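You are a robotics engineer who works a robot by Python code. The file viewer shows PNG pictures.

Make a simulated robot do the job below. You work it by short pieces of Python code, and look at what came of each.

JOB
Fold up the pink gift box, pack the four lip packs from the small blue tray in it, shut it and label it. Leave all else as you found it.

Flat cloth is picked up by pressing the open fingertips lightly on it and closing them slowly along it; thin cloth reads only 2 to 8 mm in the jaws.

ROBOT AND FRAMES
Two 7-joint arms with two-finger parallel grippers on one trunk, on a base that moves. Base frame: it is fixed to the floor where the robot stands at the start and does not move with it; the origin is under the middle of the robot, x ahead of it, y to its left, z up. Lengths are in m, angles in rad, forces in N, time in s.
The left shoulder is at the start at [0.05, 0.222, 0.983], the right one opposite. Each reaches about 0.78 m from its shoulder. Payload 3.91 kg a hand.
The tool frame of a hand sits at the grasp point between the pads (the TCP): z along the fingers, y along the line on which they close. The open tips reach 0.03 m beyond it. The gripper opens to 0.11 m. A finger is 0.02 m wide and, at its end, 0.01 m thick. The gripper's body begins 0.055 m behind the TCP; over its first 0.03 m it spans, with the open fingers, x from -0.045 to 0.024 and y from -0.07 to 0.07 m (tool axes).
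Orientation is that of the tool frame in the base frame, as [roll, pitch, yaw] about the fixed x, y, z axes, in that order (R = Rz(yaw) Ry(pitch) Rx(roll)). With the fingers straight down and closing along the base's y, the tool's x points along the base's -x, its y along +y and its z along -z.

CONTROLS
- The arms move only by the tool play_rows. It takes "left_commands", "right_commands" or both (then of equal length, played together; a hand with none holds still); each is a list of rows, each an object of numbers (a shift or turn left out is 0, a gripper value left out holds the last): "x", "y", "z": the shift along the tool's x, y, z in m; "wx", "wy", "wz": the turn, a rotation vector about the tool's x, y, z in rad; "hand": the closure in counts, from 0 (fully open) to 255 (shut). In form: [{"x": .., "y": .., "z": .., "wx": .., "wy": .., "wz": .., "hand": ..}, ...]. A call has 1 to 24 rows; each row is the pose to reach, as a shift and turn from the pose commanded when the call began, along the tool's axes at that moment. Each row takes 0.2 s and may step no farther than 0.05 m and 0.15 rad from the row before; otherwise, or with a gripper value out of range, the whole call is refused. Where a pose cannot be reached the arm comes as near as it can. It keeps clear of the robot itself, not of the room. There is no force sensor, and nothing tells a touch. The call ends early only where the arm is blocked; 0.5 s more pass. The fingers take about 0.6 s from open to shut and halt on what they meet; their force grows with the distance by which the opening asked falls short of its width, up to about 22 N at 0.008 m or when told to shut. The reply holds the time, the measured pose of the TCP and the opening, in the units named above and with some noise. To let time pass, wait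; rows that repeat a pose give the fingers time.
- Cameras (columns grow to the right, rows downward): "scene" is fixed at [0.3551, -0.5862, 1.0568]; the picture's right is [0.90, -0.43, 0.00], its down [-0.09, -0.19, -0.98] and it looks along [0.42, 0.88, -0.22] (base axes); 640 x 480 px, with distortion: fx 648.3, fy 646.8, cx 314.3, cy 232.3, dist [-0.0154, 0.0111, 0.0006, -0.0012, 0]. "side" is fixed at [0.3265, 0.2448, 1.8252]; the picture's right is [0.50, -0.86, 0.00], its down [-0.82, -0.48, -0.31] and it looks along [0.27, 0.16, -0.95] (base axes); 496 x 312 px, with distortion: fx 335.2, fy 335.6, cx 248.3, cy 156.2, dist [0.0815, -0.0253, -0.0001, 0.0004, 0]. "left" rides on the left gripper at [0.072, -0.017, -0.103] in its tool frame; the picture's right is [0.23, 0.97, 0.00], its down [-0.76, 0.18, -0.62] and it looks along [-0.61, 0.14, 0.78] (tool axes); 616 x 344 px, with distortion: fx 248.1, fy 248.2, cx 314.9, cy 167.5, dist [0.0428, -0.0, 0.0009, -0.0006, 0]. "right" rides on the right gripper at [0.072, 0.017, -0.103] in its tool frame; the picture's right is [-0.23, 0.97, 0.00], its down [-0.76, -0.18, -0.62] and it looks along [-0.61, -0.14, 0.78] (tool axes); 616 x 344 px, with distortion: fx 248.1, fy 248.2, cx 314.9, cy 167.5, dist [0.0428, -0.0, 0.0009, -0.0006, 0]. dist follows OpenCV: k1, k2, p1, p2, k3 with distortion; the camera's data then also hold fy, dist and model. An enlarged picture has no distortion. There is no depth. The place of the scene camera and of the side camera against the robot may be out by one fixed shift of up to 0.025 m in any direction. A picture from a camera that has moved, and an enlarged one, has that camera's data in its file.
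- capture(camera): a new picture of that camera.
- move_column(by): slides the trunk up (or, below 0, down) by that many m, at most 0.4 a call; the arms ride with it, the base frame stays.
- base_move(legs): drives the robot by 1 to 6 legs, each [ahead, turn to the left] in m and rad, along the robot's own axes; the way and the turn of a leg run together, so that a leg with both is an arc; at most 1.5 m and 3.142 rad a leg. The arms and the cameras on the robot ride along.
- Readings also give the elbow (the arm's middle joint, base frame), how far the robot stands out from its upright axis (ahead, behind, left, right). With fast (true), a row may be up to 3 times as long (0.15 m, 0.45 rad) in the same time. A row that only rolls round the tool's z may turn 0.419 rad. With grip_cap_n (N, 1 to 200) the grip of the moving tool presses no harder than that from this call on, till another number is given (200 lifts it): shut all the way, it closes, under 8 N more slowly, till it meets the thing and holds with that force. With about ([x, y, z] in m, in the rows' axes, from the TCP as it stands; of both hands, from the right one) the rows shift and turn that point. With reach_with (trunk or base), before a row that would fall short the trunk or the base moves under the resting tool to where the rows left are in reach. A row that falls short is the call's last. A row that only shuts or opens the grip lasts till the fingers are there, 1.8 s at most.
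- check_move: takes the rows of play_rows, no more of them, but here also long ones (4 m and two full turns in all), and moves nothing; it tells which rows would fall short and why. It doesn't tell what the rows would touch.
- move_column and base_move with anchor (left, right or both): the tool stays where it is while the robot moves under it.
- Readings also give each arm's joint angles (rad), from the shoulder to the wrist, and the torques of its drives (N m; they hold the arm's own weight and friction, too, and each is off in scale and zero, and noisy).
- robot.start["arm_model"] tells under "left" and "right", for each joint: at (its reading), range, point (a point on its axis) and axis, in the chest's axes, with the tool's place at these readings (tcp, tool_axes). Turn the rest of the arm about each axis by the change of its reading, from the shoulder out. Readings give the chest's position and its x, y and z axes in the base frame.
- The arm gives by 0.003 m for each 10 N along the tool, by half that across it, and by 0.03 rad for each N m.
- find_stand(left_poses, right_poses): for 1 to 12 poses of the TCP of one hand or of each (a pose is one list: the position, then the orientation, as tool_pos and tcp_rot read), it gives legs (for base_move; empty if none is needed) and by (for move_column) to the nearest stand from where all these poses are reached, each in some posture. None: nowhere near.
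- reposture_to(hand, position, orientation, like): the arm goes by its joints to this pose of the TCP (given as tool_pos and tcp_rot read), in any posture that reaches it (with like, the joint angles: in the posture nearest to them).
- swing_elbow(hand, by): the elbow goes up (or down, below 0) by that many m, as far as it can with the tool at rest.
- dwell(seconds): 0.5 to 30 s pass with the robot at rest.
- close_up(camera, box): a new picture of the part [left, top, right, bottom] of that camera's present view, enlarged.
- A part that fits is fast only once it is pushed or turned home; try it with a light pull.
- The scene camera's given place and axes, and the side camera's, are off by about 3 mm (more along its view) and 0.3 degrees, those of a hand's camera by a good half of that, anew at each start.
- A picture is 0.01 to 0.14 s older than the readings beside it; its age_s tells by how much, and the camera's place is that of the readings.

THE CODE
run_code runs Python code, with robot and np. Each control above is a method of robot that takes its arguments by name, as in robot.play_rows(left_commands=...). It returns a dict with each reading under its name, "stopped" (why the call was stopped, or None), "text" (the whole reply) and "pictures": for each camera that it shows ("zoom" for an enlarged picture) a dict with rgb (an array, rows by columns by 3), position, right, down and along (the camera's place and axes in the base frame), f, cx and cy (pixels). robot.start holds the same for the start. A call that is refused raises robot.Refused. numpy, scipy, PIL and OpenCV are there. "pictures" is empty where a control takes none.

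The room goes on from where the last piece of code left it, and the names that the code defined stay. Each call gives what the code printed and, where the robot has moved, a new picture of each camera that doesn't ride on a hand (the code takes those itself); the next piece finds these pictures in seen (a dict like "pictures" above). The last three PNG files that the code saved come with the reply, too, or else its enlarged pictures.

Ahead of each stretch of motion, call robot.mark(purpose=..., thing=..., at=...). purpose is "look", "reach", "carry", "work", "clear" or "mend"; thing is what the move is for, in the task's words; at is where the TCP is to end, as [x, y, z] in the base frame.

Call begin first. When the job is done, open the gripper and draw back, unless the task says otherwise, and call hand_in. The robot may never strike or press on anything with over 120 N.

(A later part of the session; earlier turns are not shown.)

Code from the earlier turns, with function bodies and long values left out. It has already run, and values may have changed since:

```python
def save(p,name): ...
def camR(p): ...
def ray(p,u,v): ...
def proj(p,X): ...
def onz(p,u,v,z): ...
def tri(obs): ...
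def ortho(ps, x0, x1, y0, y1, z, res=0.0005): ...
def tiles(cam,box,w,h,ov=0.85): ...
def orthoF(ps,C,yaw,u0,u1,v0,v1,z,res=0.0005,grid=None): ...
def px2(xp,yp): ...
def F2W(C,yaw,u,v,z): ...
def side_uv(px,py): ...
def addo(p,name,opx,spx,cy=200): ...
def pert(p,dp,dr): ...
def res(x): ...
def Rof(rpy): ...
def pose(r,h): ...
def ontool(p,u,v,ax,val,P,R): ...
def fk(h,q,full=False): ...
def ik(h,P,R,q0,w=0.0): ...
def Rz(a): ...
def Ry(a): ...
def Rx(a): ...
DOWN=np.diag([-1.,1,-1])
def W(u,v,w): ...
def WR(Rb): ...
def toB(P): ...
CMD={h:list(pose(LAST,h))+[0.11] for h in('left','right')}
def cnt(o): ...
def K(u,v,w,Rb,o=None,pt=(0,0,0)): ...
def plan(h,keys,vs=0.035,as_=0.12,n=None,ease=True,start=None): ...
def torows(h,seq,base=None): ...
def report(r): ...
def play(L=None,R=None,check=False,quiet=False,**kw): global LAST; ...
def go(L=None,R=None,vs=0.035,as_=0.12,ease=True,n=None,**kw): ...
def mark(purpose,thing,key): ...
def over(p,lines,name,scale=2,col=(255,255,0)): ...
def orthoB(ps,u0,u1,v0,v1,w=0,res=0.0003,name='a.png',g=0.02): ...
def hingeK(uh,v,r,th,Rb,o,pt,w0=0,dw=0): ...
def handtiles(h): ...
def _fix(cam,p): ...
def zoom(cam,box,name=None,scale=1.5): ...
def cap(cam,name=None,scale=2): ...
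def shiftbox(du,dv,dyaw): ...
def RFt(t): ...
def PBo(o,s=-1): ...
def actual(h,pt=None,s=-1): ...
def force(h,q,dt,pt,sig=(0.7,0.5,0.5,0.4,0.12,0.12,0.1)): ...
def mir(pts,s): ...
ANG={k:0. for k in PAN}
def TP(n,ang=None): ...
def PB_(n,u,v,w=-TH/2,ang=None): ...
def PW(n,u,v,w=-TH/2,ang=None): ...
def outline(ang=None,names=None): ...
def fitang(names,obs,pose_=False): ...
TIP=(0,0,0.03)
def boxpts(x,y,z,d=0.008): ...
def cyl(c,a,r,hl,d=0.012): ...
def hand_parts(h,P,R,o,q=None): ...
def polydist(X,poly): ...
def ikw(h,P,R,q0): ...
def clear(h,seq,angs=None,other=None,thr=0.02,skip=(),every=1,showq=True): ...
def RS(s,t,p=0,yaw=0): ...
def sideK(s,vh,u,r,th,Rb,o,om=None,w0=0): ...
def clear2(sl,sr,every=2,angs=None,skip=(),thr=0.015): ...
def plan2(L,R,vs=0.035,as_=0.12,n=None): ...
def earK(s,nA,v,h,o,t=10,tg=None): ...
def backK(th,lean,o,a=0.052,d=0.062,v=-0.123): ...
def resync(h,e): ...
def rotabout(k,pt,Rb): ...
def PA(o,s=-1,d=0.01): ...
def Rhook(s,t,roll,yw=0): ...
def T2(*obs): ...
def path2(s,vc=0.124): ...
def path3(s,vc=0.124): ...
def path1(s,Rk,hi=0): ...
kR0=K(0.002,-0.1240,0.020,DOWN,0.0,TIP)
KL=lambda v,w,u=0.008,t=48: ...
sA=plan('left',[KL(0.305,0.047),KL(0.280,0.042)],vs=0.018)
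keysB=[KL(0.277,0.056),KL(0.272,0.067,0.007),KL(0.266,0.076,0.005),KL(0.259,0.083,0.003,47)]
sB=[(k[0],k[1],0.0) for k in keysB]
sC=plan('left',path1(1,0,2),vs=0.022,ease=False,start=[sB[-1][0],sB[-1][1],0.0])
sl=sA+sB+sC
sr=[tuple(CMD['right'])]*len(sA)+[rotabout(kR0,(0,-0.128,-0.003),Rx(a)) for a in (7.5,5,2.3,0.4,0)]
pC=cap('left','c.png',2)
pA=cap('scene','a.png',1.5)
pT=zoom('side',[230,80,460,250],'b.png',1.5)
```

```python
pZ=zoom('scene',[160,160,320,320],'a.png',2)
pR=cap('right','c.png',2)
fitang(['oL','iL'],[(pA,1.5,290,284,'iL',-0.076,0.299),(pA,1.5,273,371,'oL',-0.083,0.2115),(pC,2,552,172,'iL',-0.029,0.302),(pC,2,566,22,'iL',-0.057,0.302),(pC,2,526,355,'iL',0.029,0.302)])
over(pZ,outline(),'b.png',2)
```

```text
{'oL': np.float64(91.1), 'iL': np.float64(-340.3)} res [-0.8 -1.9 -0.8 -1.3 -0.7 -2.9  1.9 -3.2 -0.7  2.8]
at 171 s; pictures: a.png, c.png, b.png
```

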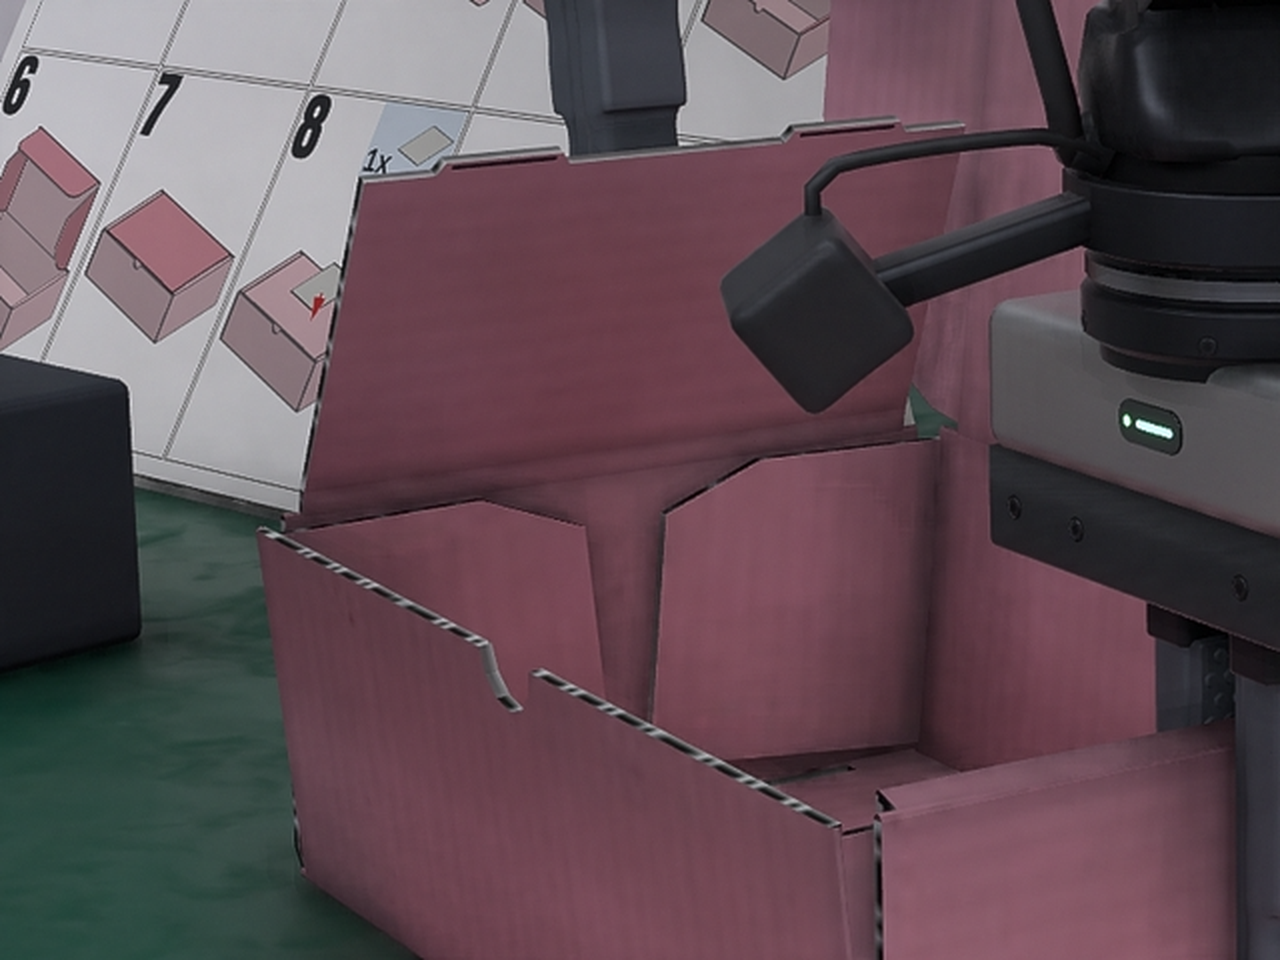

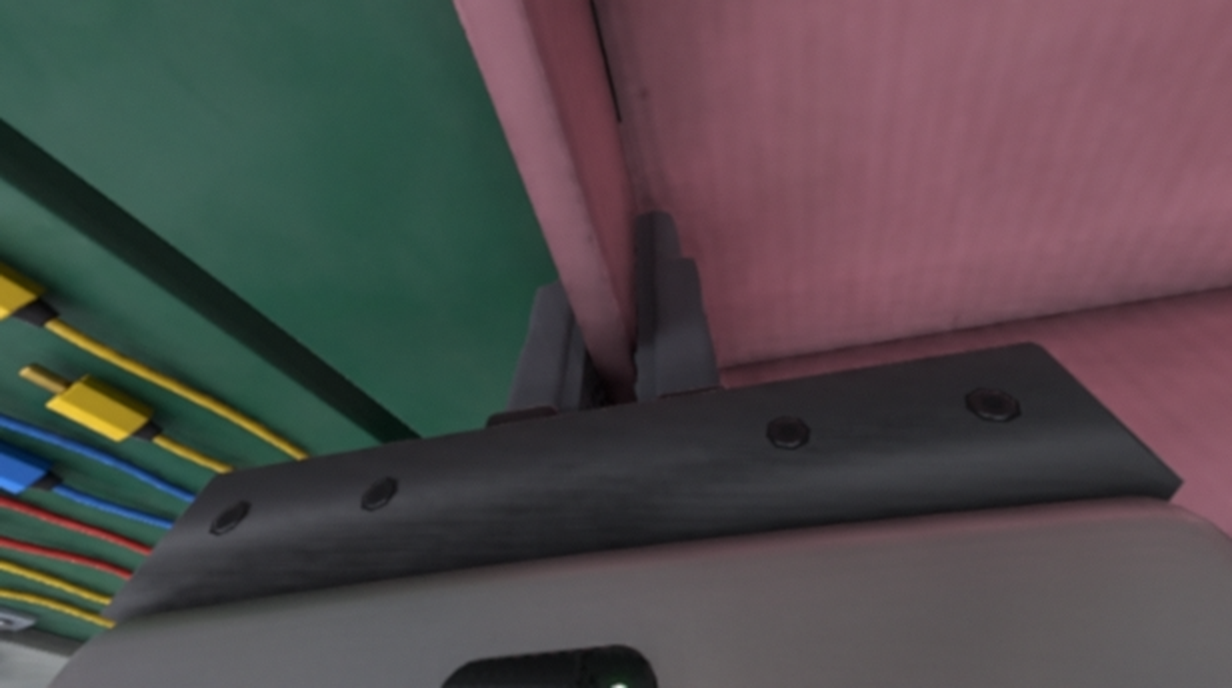

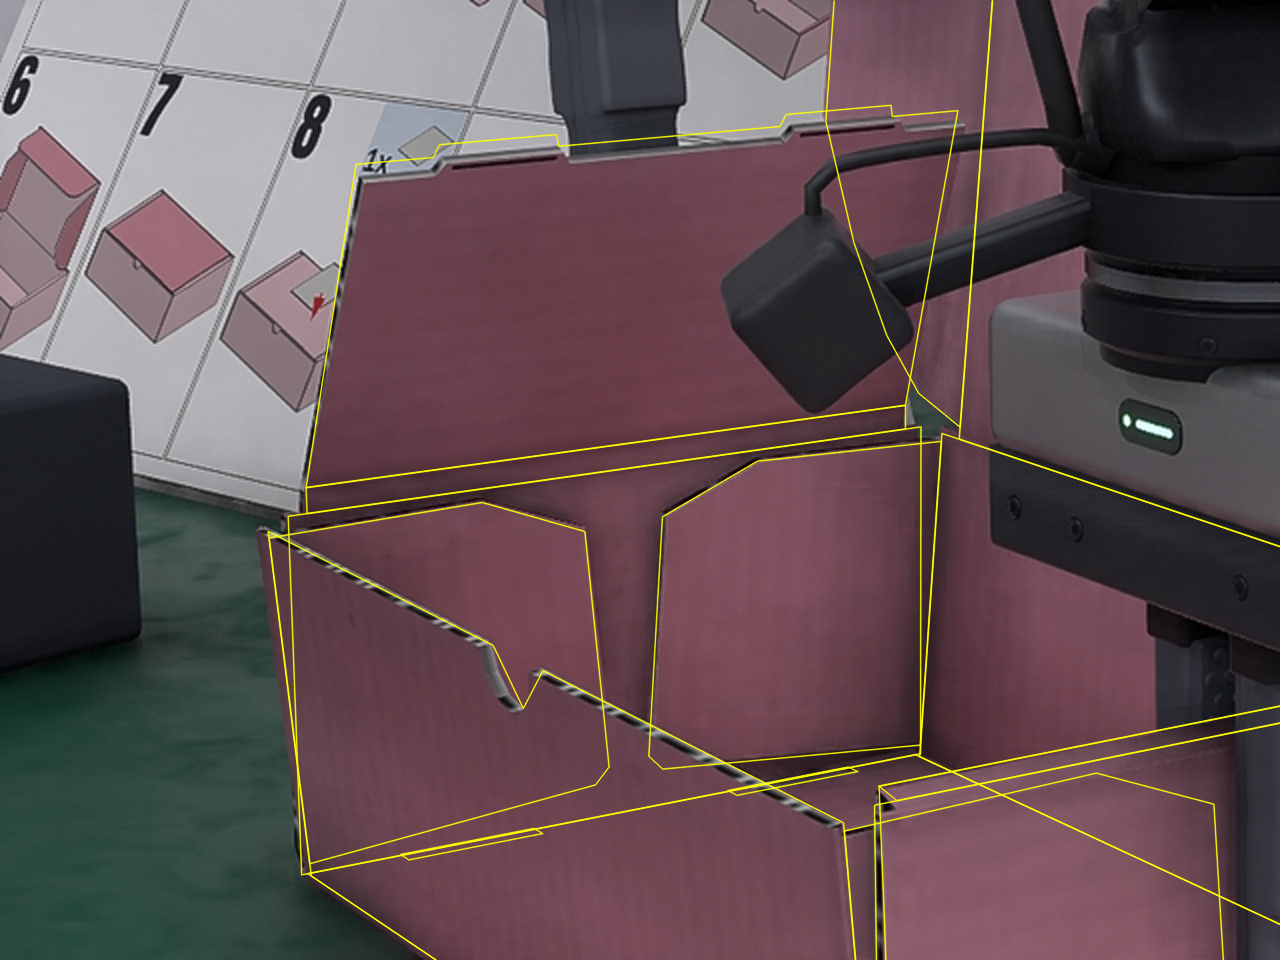

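```python
ANG.update(oL=90,sL=40,iL=40)
sl=plan('left',path2(1),vs=0.016)
clear2(sl,[tuple(CMD['right'])],every=3,skip=('oL','sL','iL','oR','sR','iR','eFR','eBR','base'))
mark('work','left inner wall of the pink gift box',sl[-1])
r=play(sl)
pC=cap('left','c.png',2); pZ=zoom('scene',[160,160,320,320],'a.png',1.5)
```

```text
0 [ 1.57 -1.64  0.96] [ 1.74  1.3  -1.92] 
3 [ 1.58 -1.62  0.99] [ 1.74  1.3  -1.92] 
6 [ 1.59 -1.57  1.  ] [ 1.74  1.3  -1.92] 
8 [ 1.59 -1.53  0.99] [ 1.74  1.3  -1.92] 
t 173.7 stopped None chest z 1.0617
L box [-0.0019  0.1104  0.0689] err_mm [-1.9 -0.5 -0.4] rot_err [-0.004 -0.005 -0.   ] grip 0.0568 q [ 1.54  0.5  -1.6   1.6   1.54 -1.53  0.99] tq [14.6  0.6  5.4 -0.6 -0.4 -0.1  0.1]
R box [ 0.0022 -0.1236  0.0552] err_mm [0.2 0.4 5.2] rot_err [-0.002 -0.015 -0.001] grip 0.0090 q [ 1.74  0.6  -1.91  1.75 -1.48  1.31 -1.92] tq [ 6.2  0.1  3.2 -0.9 -0.1 -0.4 -0.1]
at 174 s; pictures: scene, side, c.png, a.png
```

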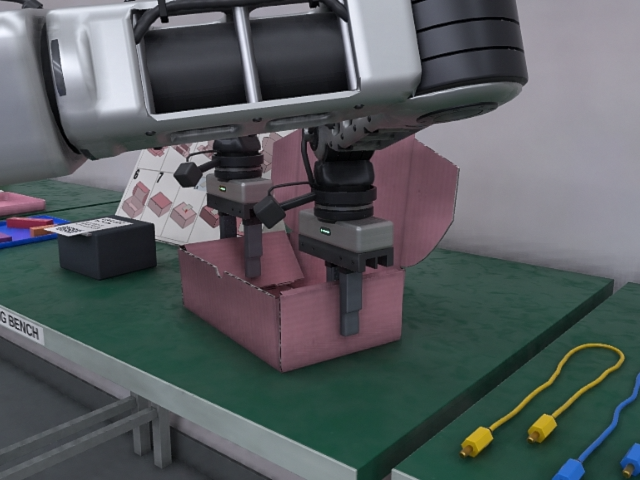

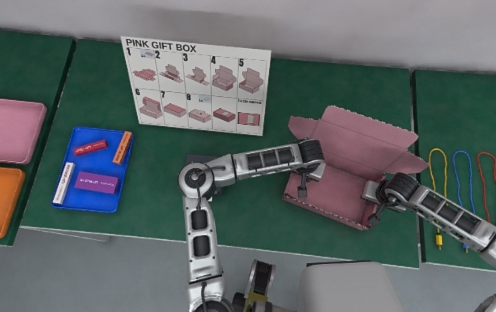

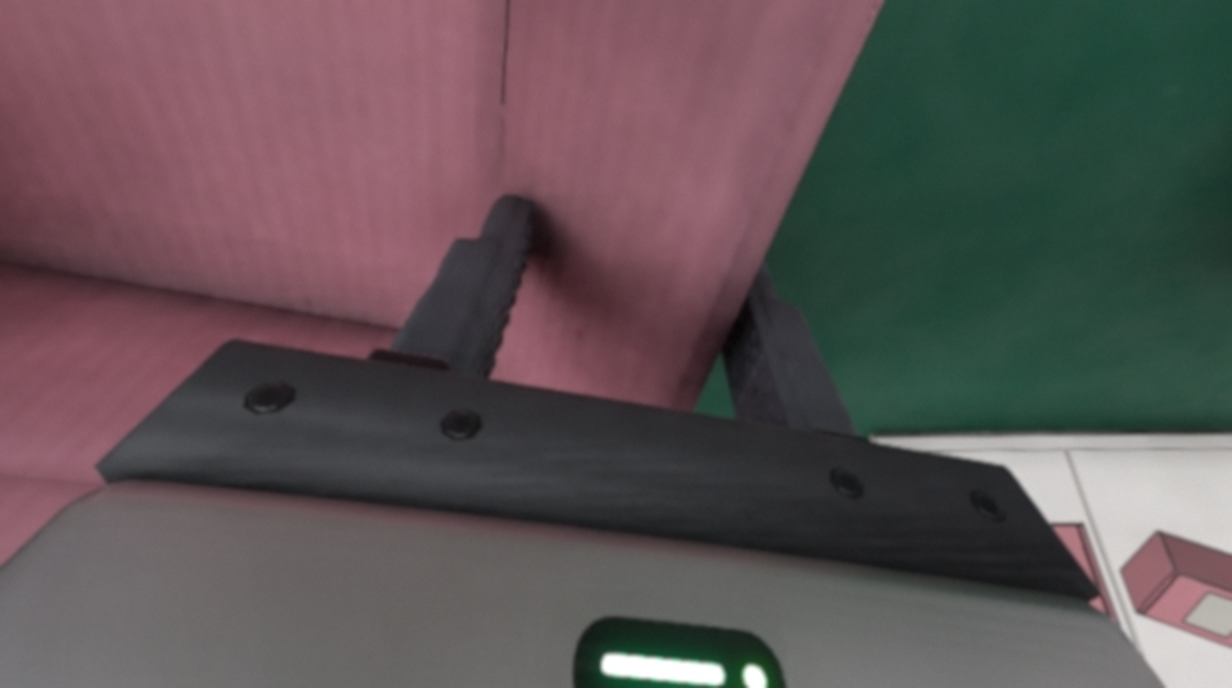

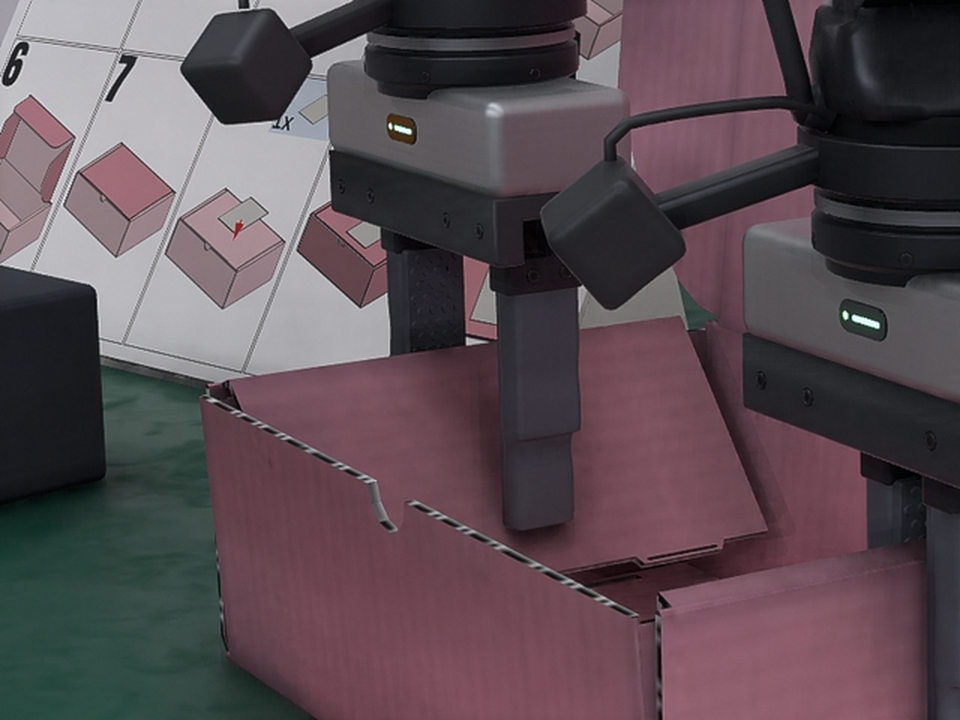

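```python
p3=path3(1)
mark('work','left inner wall of the pink gift box',p3[-1])
r=play(p3+[p3[-1]])
pC=cap('left','c.png',2); pZ=zoom('scene',[160,160,320,320],'a.png',1.5)
```

```text
t 175.0 stopped None chest z 1.0623
L box [0.0001 0.1227 0.0574] err_mm [ 0.1 -1.3 15.4] rot_err [-0.013 -0.009  0.002] grip 0.0178 q [ 1.51  0.53 -1.6   1.6   1.52 -1.5   0.96] tq [ 2.9  0.4 -0.6 -0.9 -1.2 -0.   0.1]
R box [ 0.0022 -0.1237  0.0552] err_mm [0.2 0.3 5.2] rot_err [ 0.    -0.015 -0.001] grip 0.0090 q [ 1.74  0.6  -1.91  1.74 -1.48  1.31 -1.92] tq [ 6.   0.4  3.4 -0.5  0.2  0.1 -0.2]
at 175 s; pictures: scene, side, c.png, a.png
```

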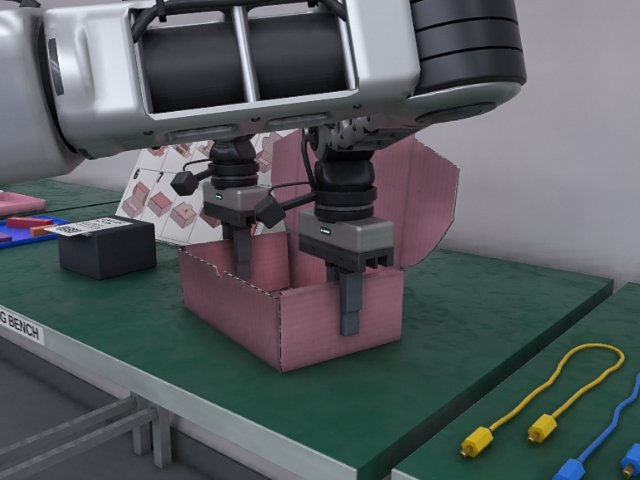

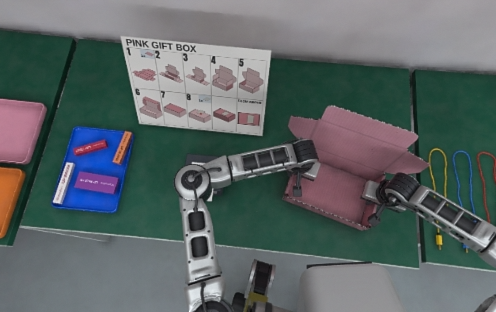

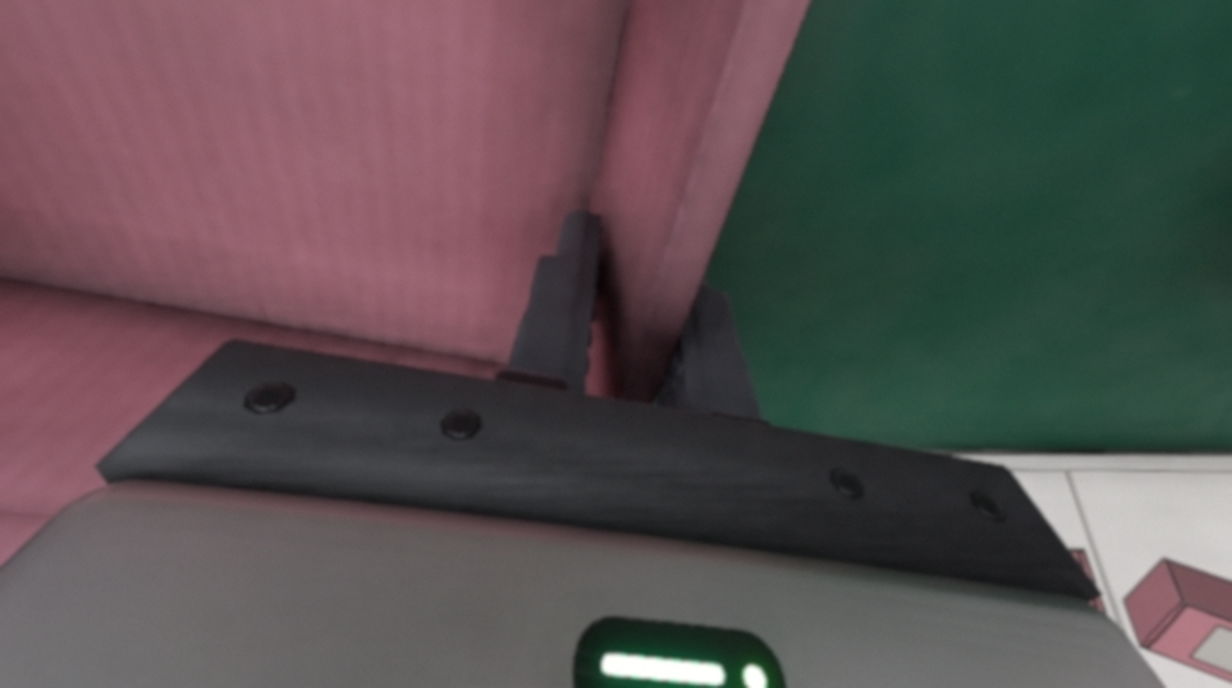

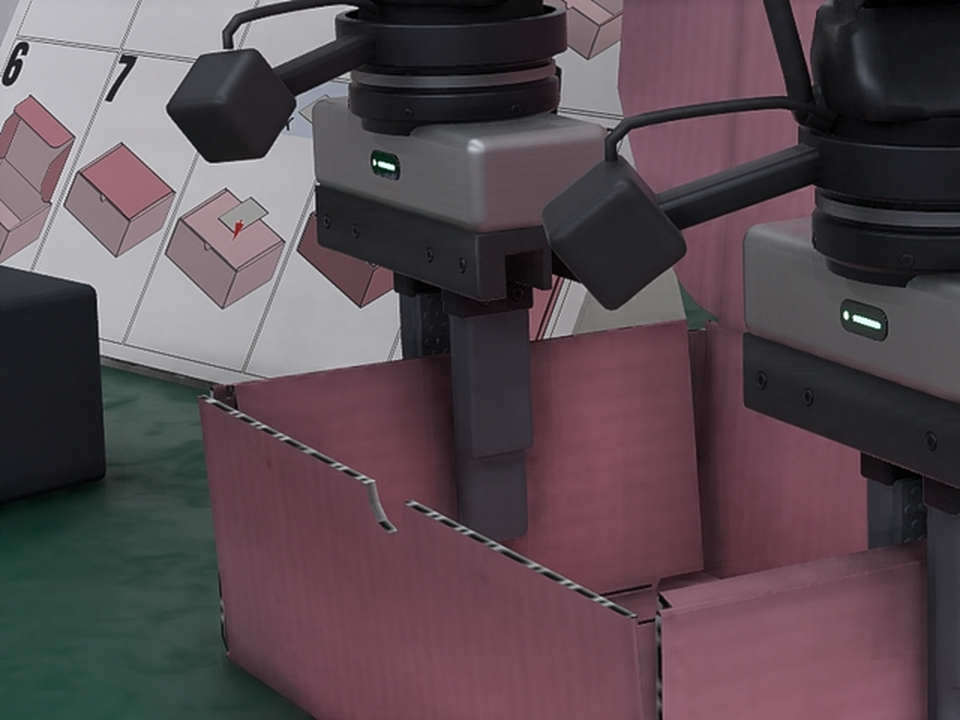

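```python
r=robot.capture(camera='left'); print(r.keys()); print(r['text'][:600])
```

```text
dict_keys(['stopped', 'text', 'taken', 'pictures'])
taken
at 175 s; pictures: none, as the robot has not moved
```

```python
k=K(0,0.1235,0.0285,DOWN,0.0,TIP)
mark('work','left inner wall of the pink gift box',k)
r=play([K(0,0.1235,0.022,DOWN,0.0,TIP),k,k])
pC=cap('left','c.png',2); pZ=zoom('scene',[160,160,320,320],'a.png',1.5)
```

```text
t 176.5 stopped None chest z 1.0622
L box [-0.0006  0.1252  0.0596] err_mm [-0.6  1.7  1.1] rot_err [0.006 0.    0.004] grip 0.0090 q [ 1.52  0.53 -1.6   1.6   1.52 -1.52  0.97] tq [15.  -1.6  6.6  0.6  0.6  0.7  0.1]
R box [ 0.0021 -0.1238  0.0552] err_mm [0.1 0.2 5.2] rot_err [-0.003 -0.014  0.003] grip 0.0090 q [ 1.74  0.6  -1.91  1.75 -1.48  1.31 -1.92] tq [ 5.8 -0.3  3.5 -1.   0.1 -0.6 -0. ]
at 177 s; pictures: scene, side, c.png, a.png
```

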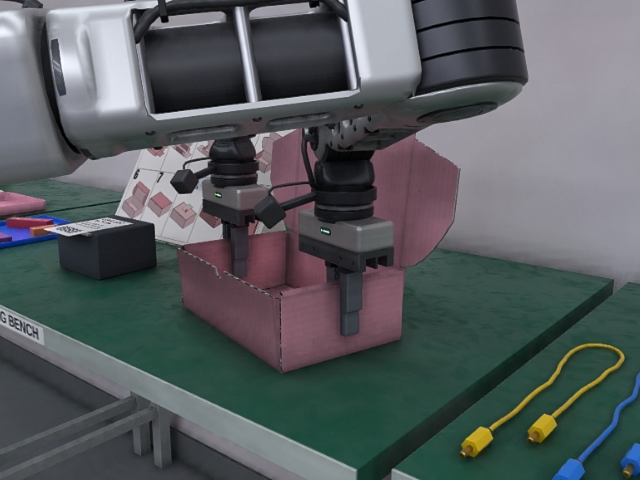

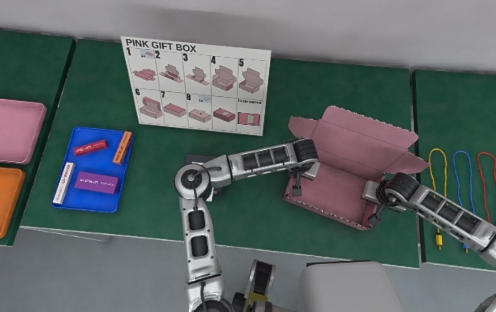

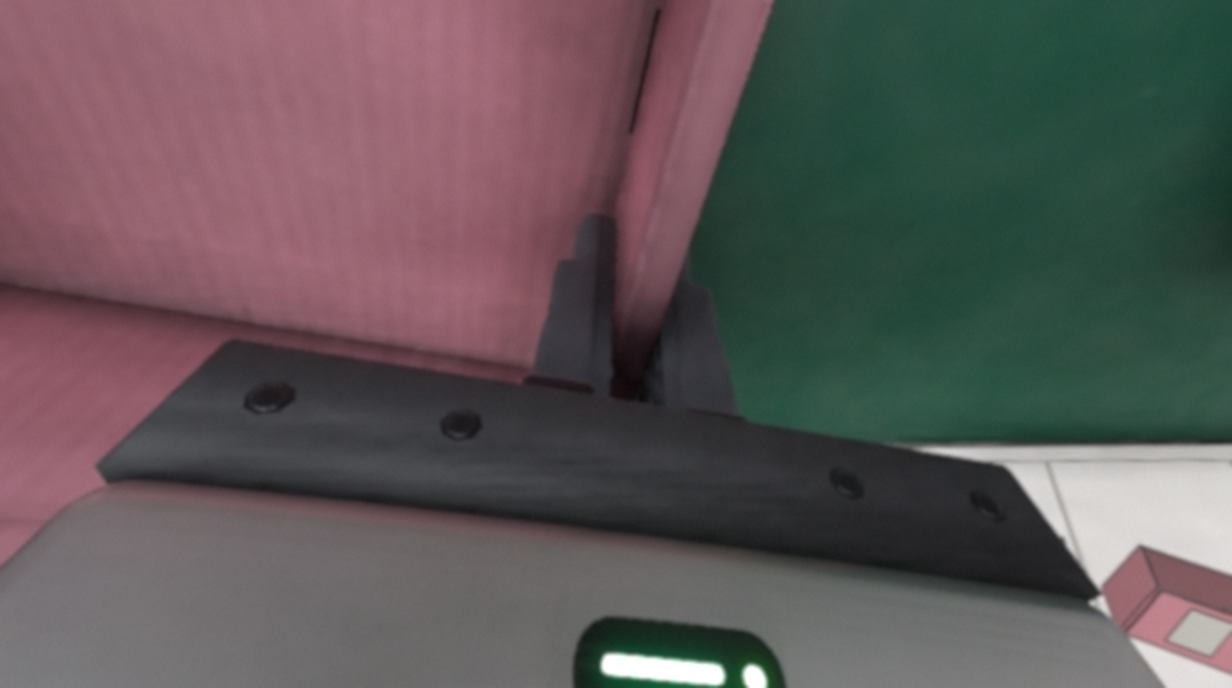

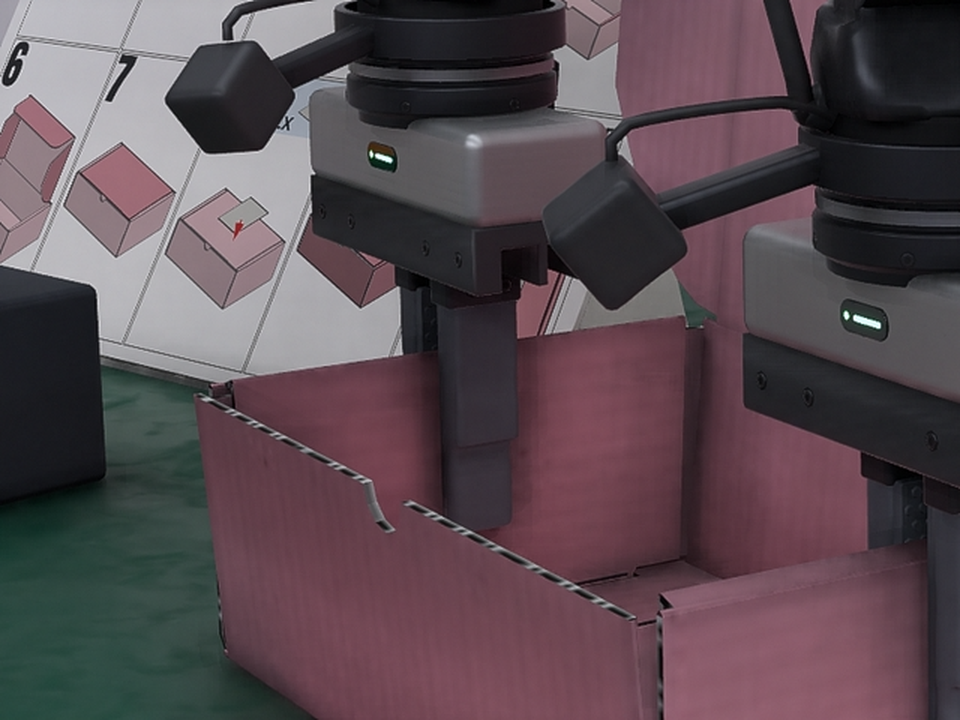

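```python
pZ=zoom('scene',[235,260,315,320],'a.png',1.5)
pZ2=zoom('left',[270,0,400,110],'b.png',1.5)
pZ3=zoom('scene',[165,225,245,285],'c.png',1.5)
```

```text
at 177 s; pictures: a.png, b.png, c.png
```

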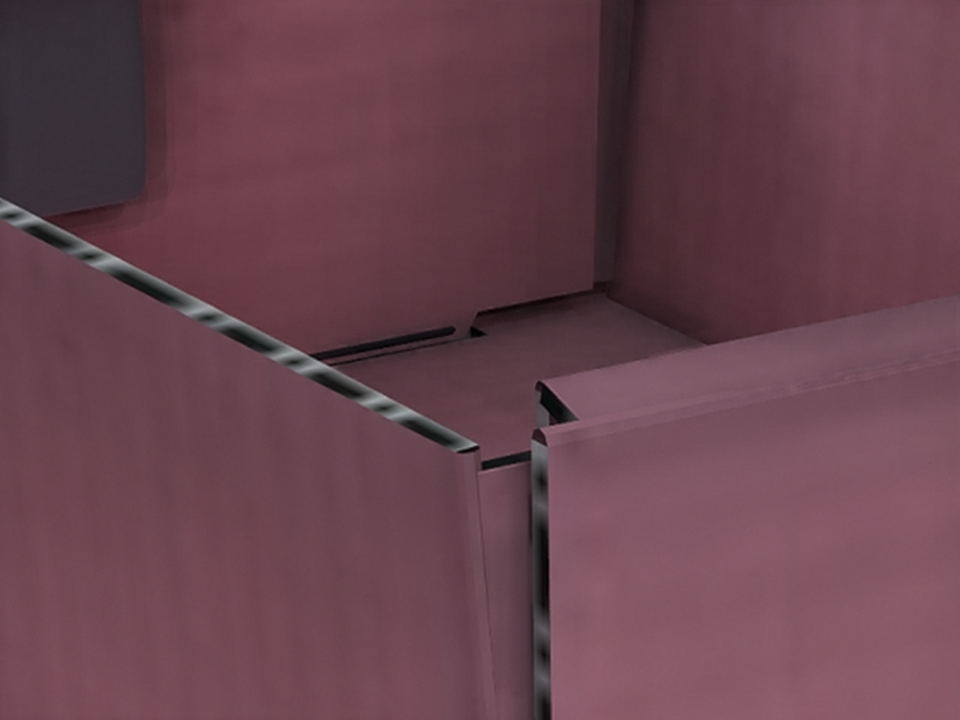

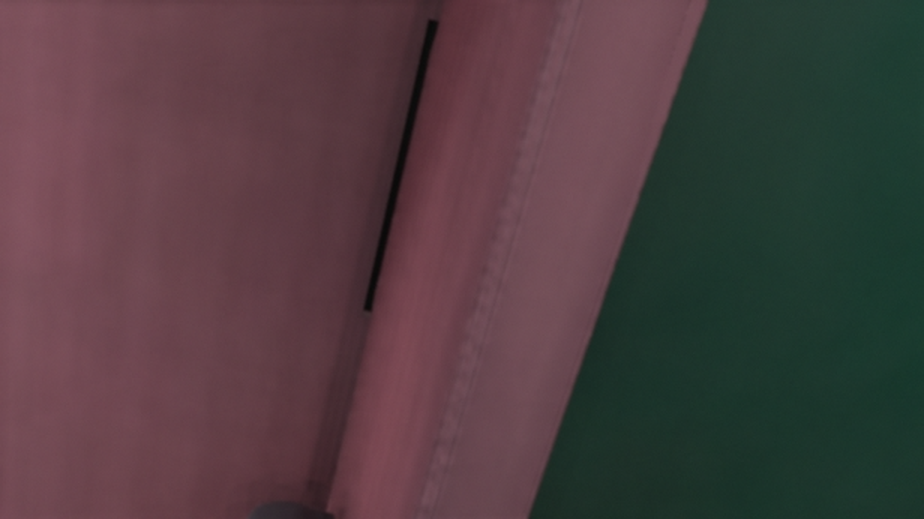

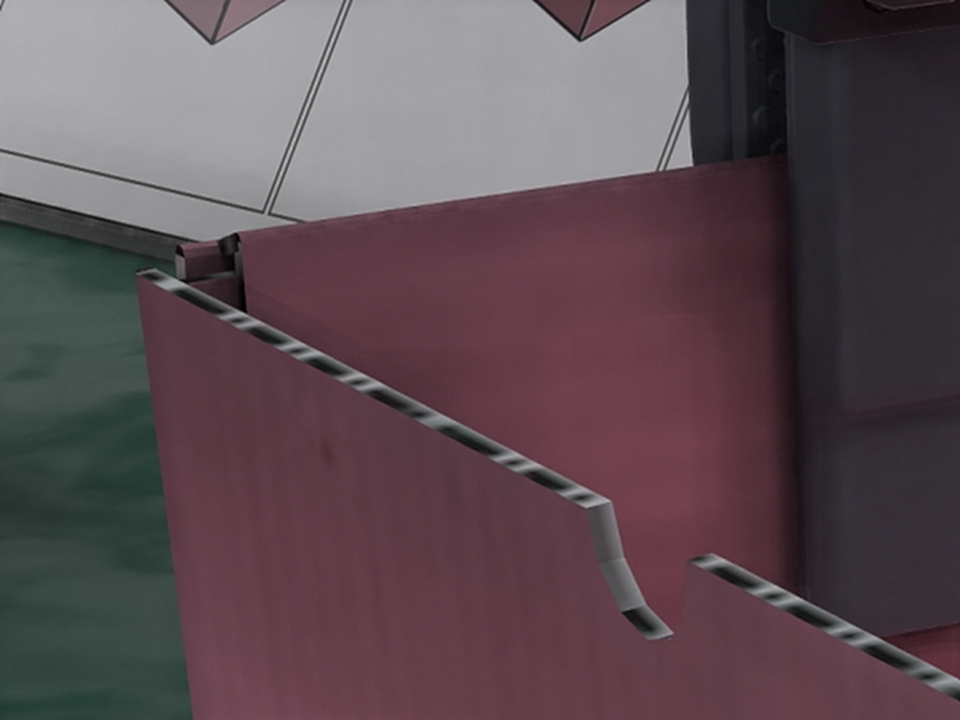

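```python
Rp=Ry(-10)@DOWN
ks=[K(0,0.1245,0.0285,DOWN,0.010,TIP)]+[K(u,0.1245,w,Ry(-t)@DOWN,0.0095,TIP) for u,w,t in[(0.004,0.020,4),(0.009,0.010,8),(0.012,0.002,10),(0.012,-0.005,10),(0.012,-0.010,10)]]
mark('work','top of the left inner wall',ks[-1])
r=play(ks)
pZ=zoom('scene',[235,260,315,320],'a.png',1.5)
pZ2=zoom('scene',[160,160,320,320],'b.png',1.5)
```

```text
t 178.6 stopped None chest z 1.0673
L box [0.0062 0.1259 0.0327] err_mm [-0.6  1.4 13.2] rot_err [-0.005 -0.004  0.003] grip 0.0118 q [ 1.46  0.58 -1.64  1.7   1.31 -1.36  1.05] tq [ 5.1 -1.4  2.2 -0.7 -0.4  1.   0.1]
R box [ 0.0022 -0.1236  0.0552] err_mm [0.2 0.4 5.2] rot_err [-0.001 -0.014 -0.   ] grip 0.0090 q [ 1.73  0.6  -1.91  1.74 -1.49  1.3  -1.92] tq [ 6.1  0.8  3.4  0.3  0.2 -0.1 -0.1]
at 179 s; pictures: scene, side, a.png, b.png
```

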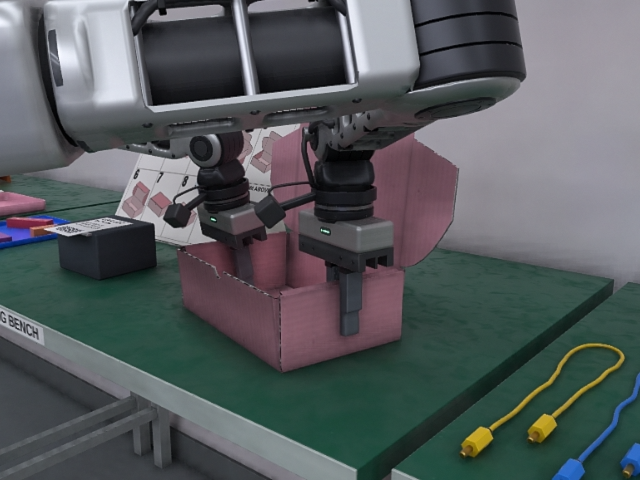

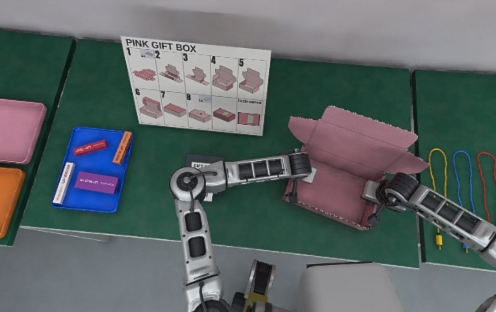

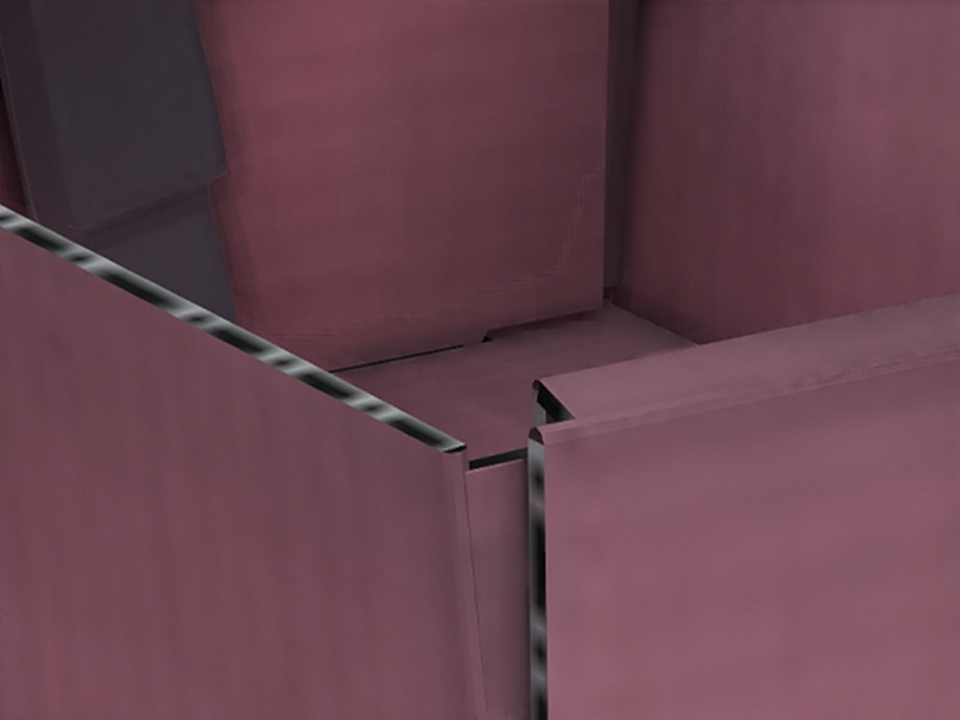

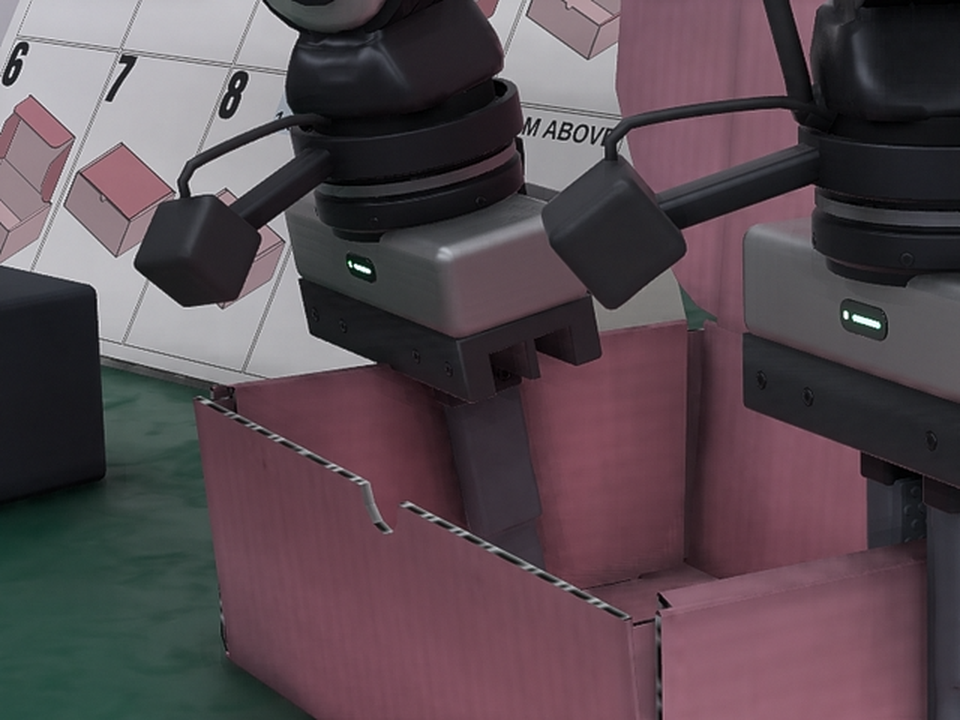

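```python
zT=zoom('side',[20,118,170,218],'a.png',2.6)
zS=zoom('scene',[0,190,100,265],'b.png',2)
zL=zoom('scene',[35,200,165,297],'c.png',2)
print(robot.start['text'][:1500])
```

```text
time_s: 0.0
left_tool_pos: [0.3759, 0.3075, 0.9277]
left_tcp_rot: [-3.141, 0.0, 3.14]
left_grip_width: 0.1099
left_joint angles: [1.571, 1.145, -1.098, 1.941, 1.754, -2.011, 0.838]
left_joint torques: [10.2, 0.03, 5.24, -0.71, -0.05, 0.03, 0.11]
left_elbow: [0.192, 0.4855, 0.9919]
right_tool_pos: [0.4019, -0.0429, 1.0023]
right_tcp_rot: [3.141, 0.001, 3.141]
right_grip_width: 0.11
right_joint angles: [1.833, 0.297, -1.201, 1.552, -1.304, 2.011, -1.782]
right_joint torques: [8.62, 1.77, 4.83, -1.42, -0.22, -0.06, -0.2]
right_elbow: [0.3289, -0.2919, 1.0662]
trunk travel left (down, up): [-0.225, 0.257]
robot x, y, heading: [0.0004, -0.0006, -0.0]
stands out: [0.446, 0.293, 0.555, 0.359]
chest position: [0.0005, 0.0001, 0.9835]
chest axes: [[1.0, 0.0, 0.0], [0.0, 1.0, 0.0], [0.0, 0.0, 1.0]]
at 179 s; pictures: a.png, b.png, c.png
```

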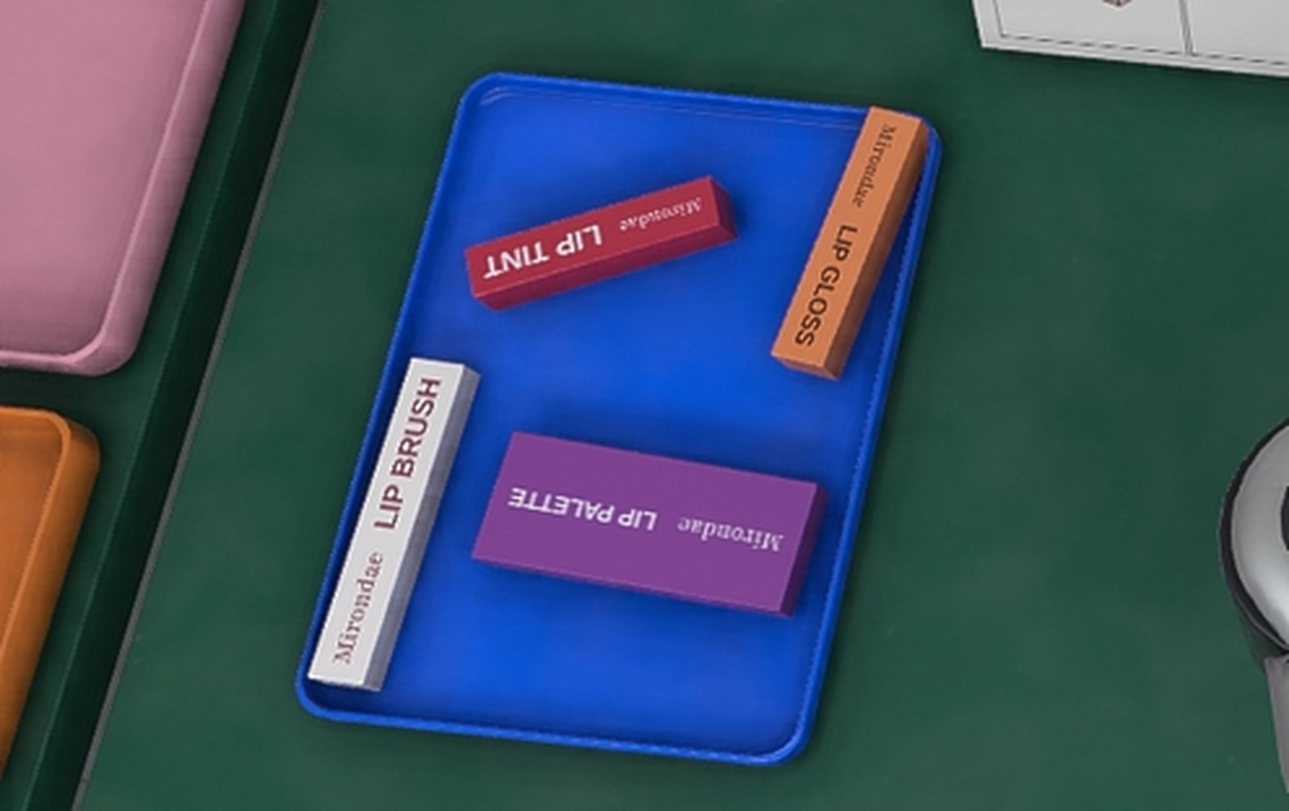

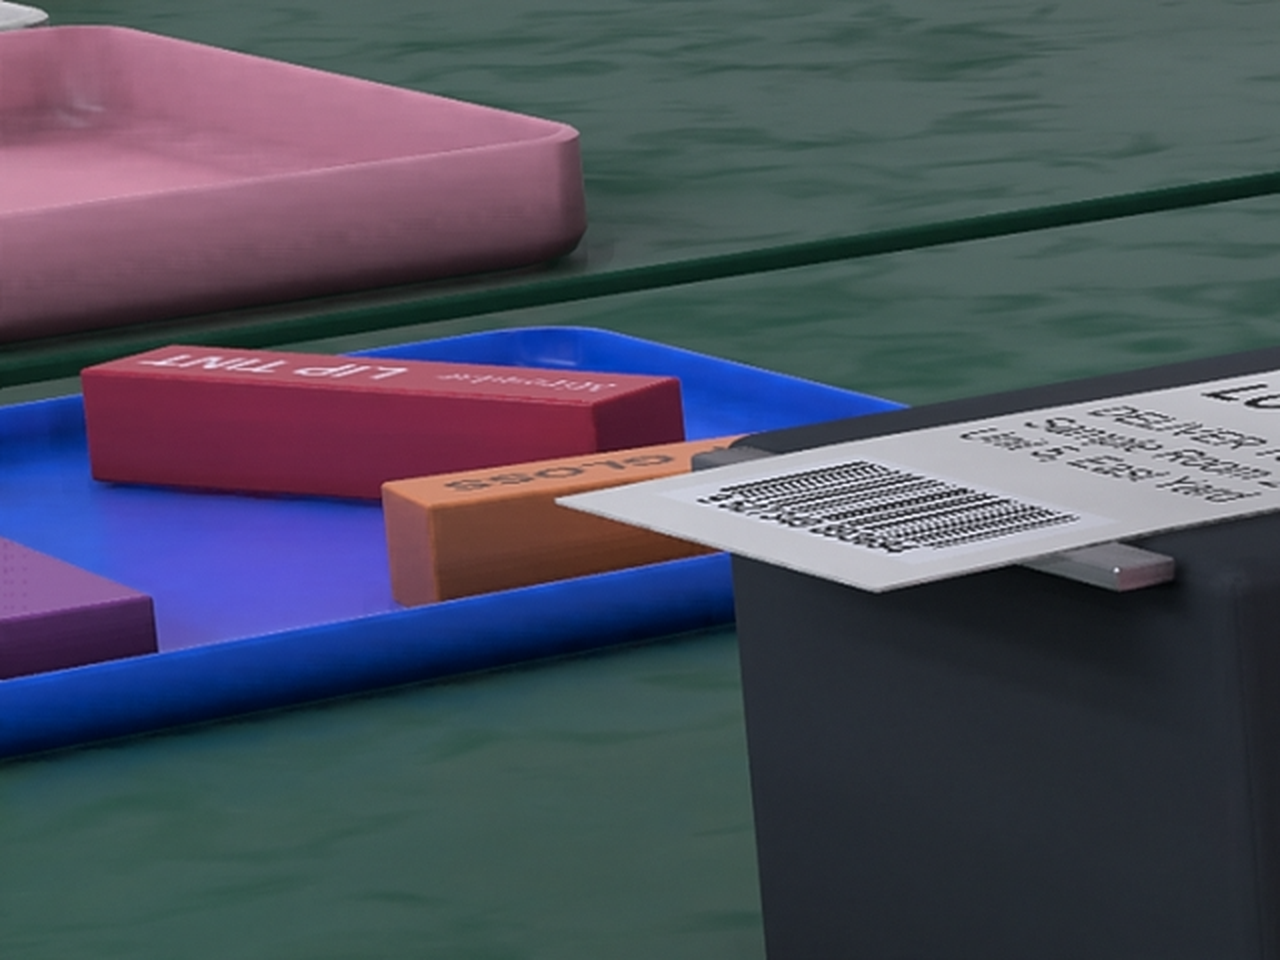

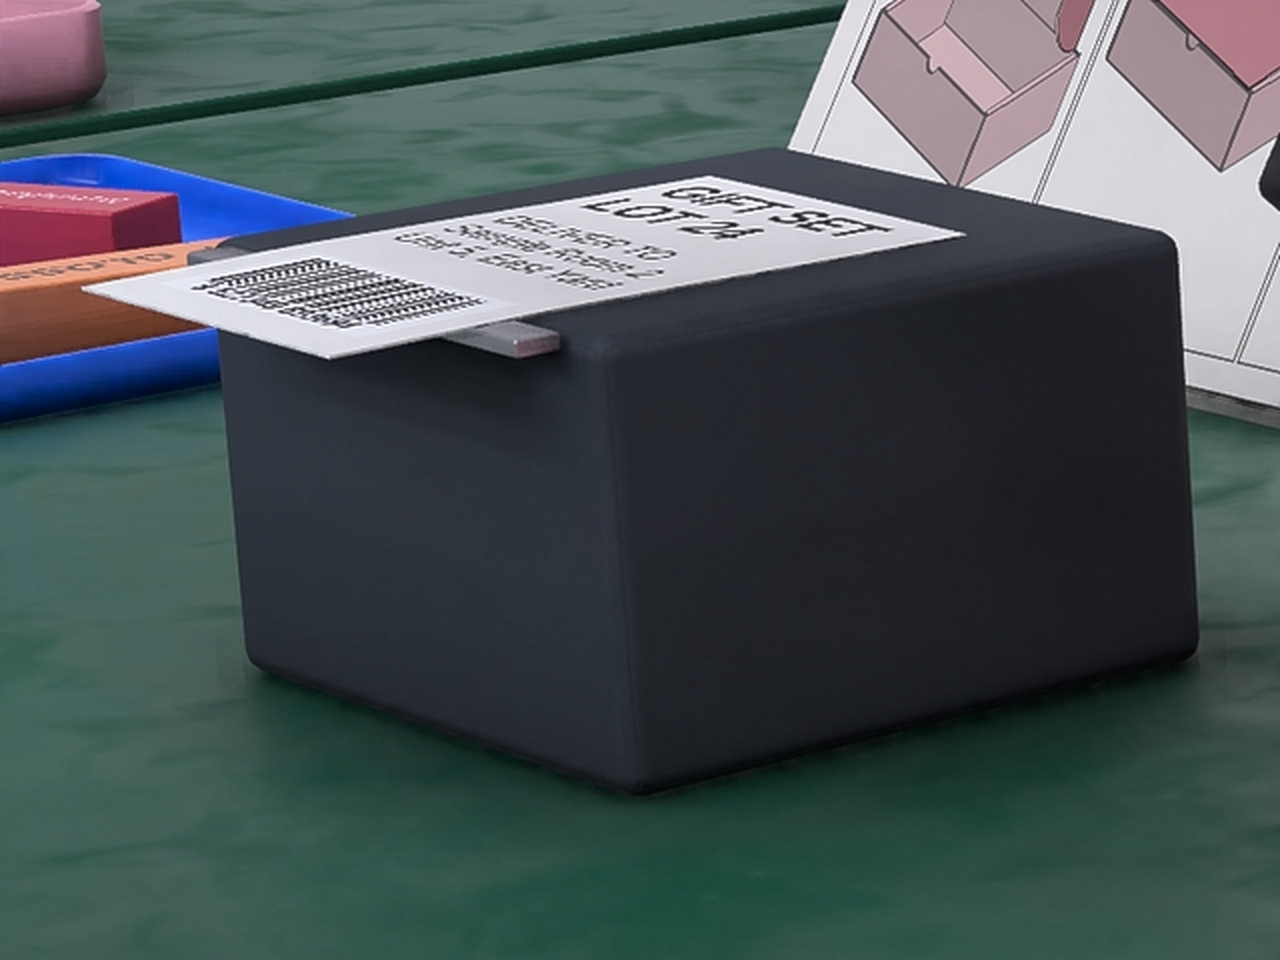

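```python
def T3(*obs):
    X,e=tri([(p,(x+0.5)/sc-0.5,(y+0.5)/sc-0.5) for p,sc,x,y in obs]); return X.round(4),np.round(e,4)
def OZ(p,sc,x,y,z): return np.array(onz(p,(x+0.5)/sc-0.5,(y+0.5)/sc-0.5,z))
print('red', T3((zT,2.6,464,248),(zS,2,170,345)),T3((zT,2.6,475,296),(zS,2,80,368)),T3((zT,2.6,723,224),(zS,2,592,403)),T3((zT,2.6,711,177),(zS,2,679,378)))
print('red bottom',T3((zT,2.6,495,309),(zS,2,93,479)))
print('orange',T3((zT,2.6,771,351),(zS,2,382,483)),T3((zT,2.6,822,365),(zS,2,429,504)))
print('purple',T3((zT,2.6,816,483),(zS,2,152,598)))
print('rim corner',T3((zT,2.6,470,82),(zS,2,580,328)))
```

```text
red (array([0.3549, 0.9121, 0.8041]), array([0.0001, 0.0001])) (array([0.3411, 0.8951, 0.8044]), array([0.0001, 0.0001])) (array([0.4153, 0.8284, 0.8043]), array([0.0001, 0.0001])) (array([0.4293, 0.8451, 0.8041]), array([0.0002, 0.0002]))
red bottom (array([0.3412, 0.8965, 0.7854]), array([0.0001, 0.0001]))
orange (array([0.3821, 0.7794, 0.8035]), array([0.0001, 0.0001])) (array([0.3877, 0.7582, 0.8038]), array([0., 0.]))
purple (array([0.348 , 0.7339, 0.798 ]), array([0.0002, 0.0002]))
rim corner (array([0.4173, 0.9644, 0.7922]), array([0.0035, 0.0035]))
at 179 s; pictures: none, as the robot has not moved
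```

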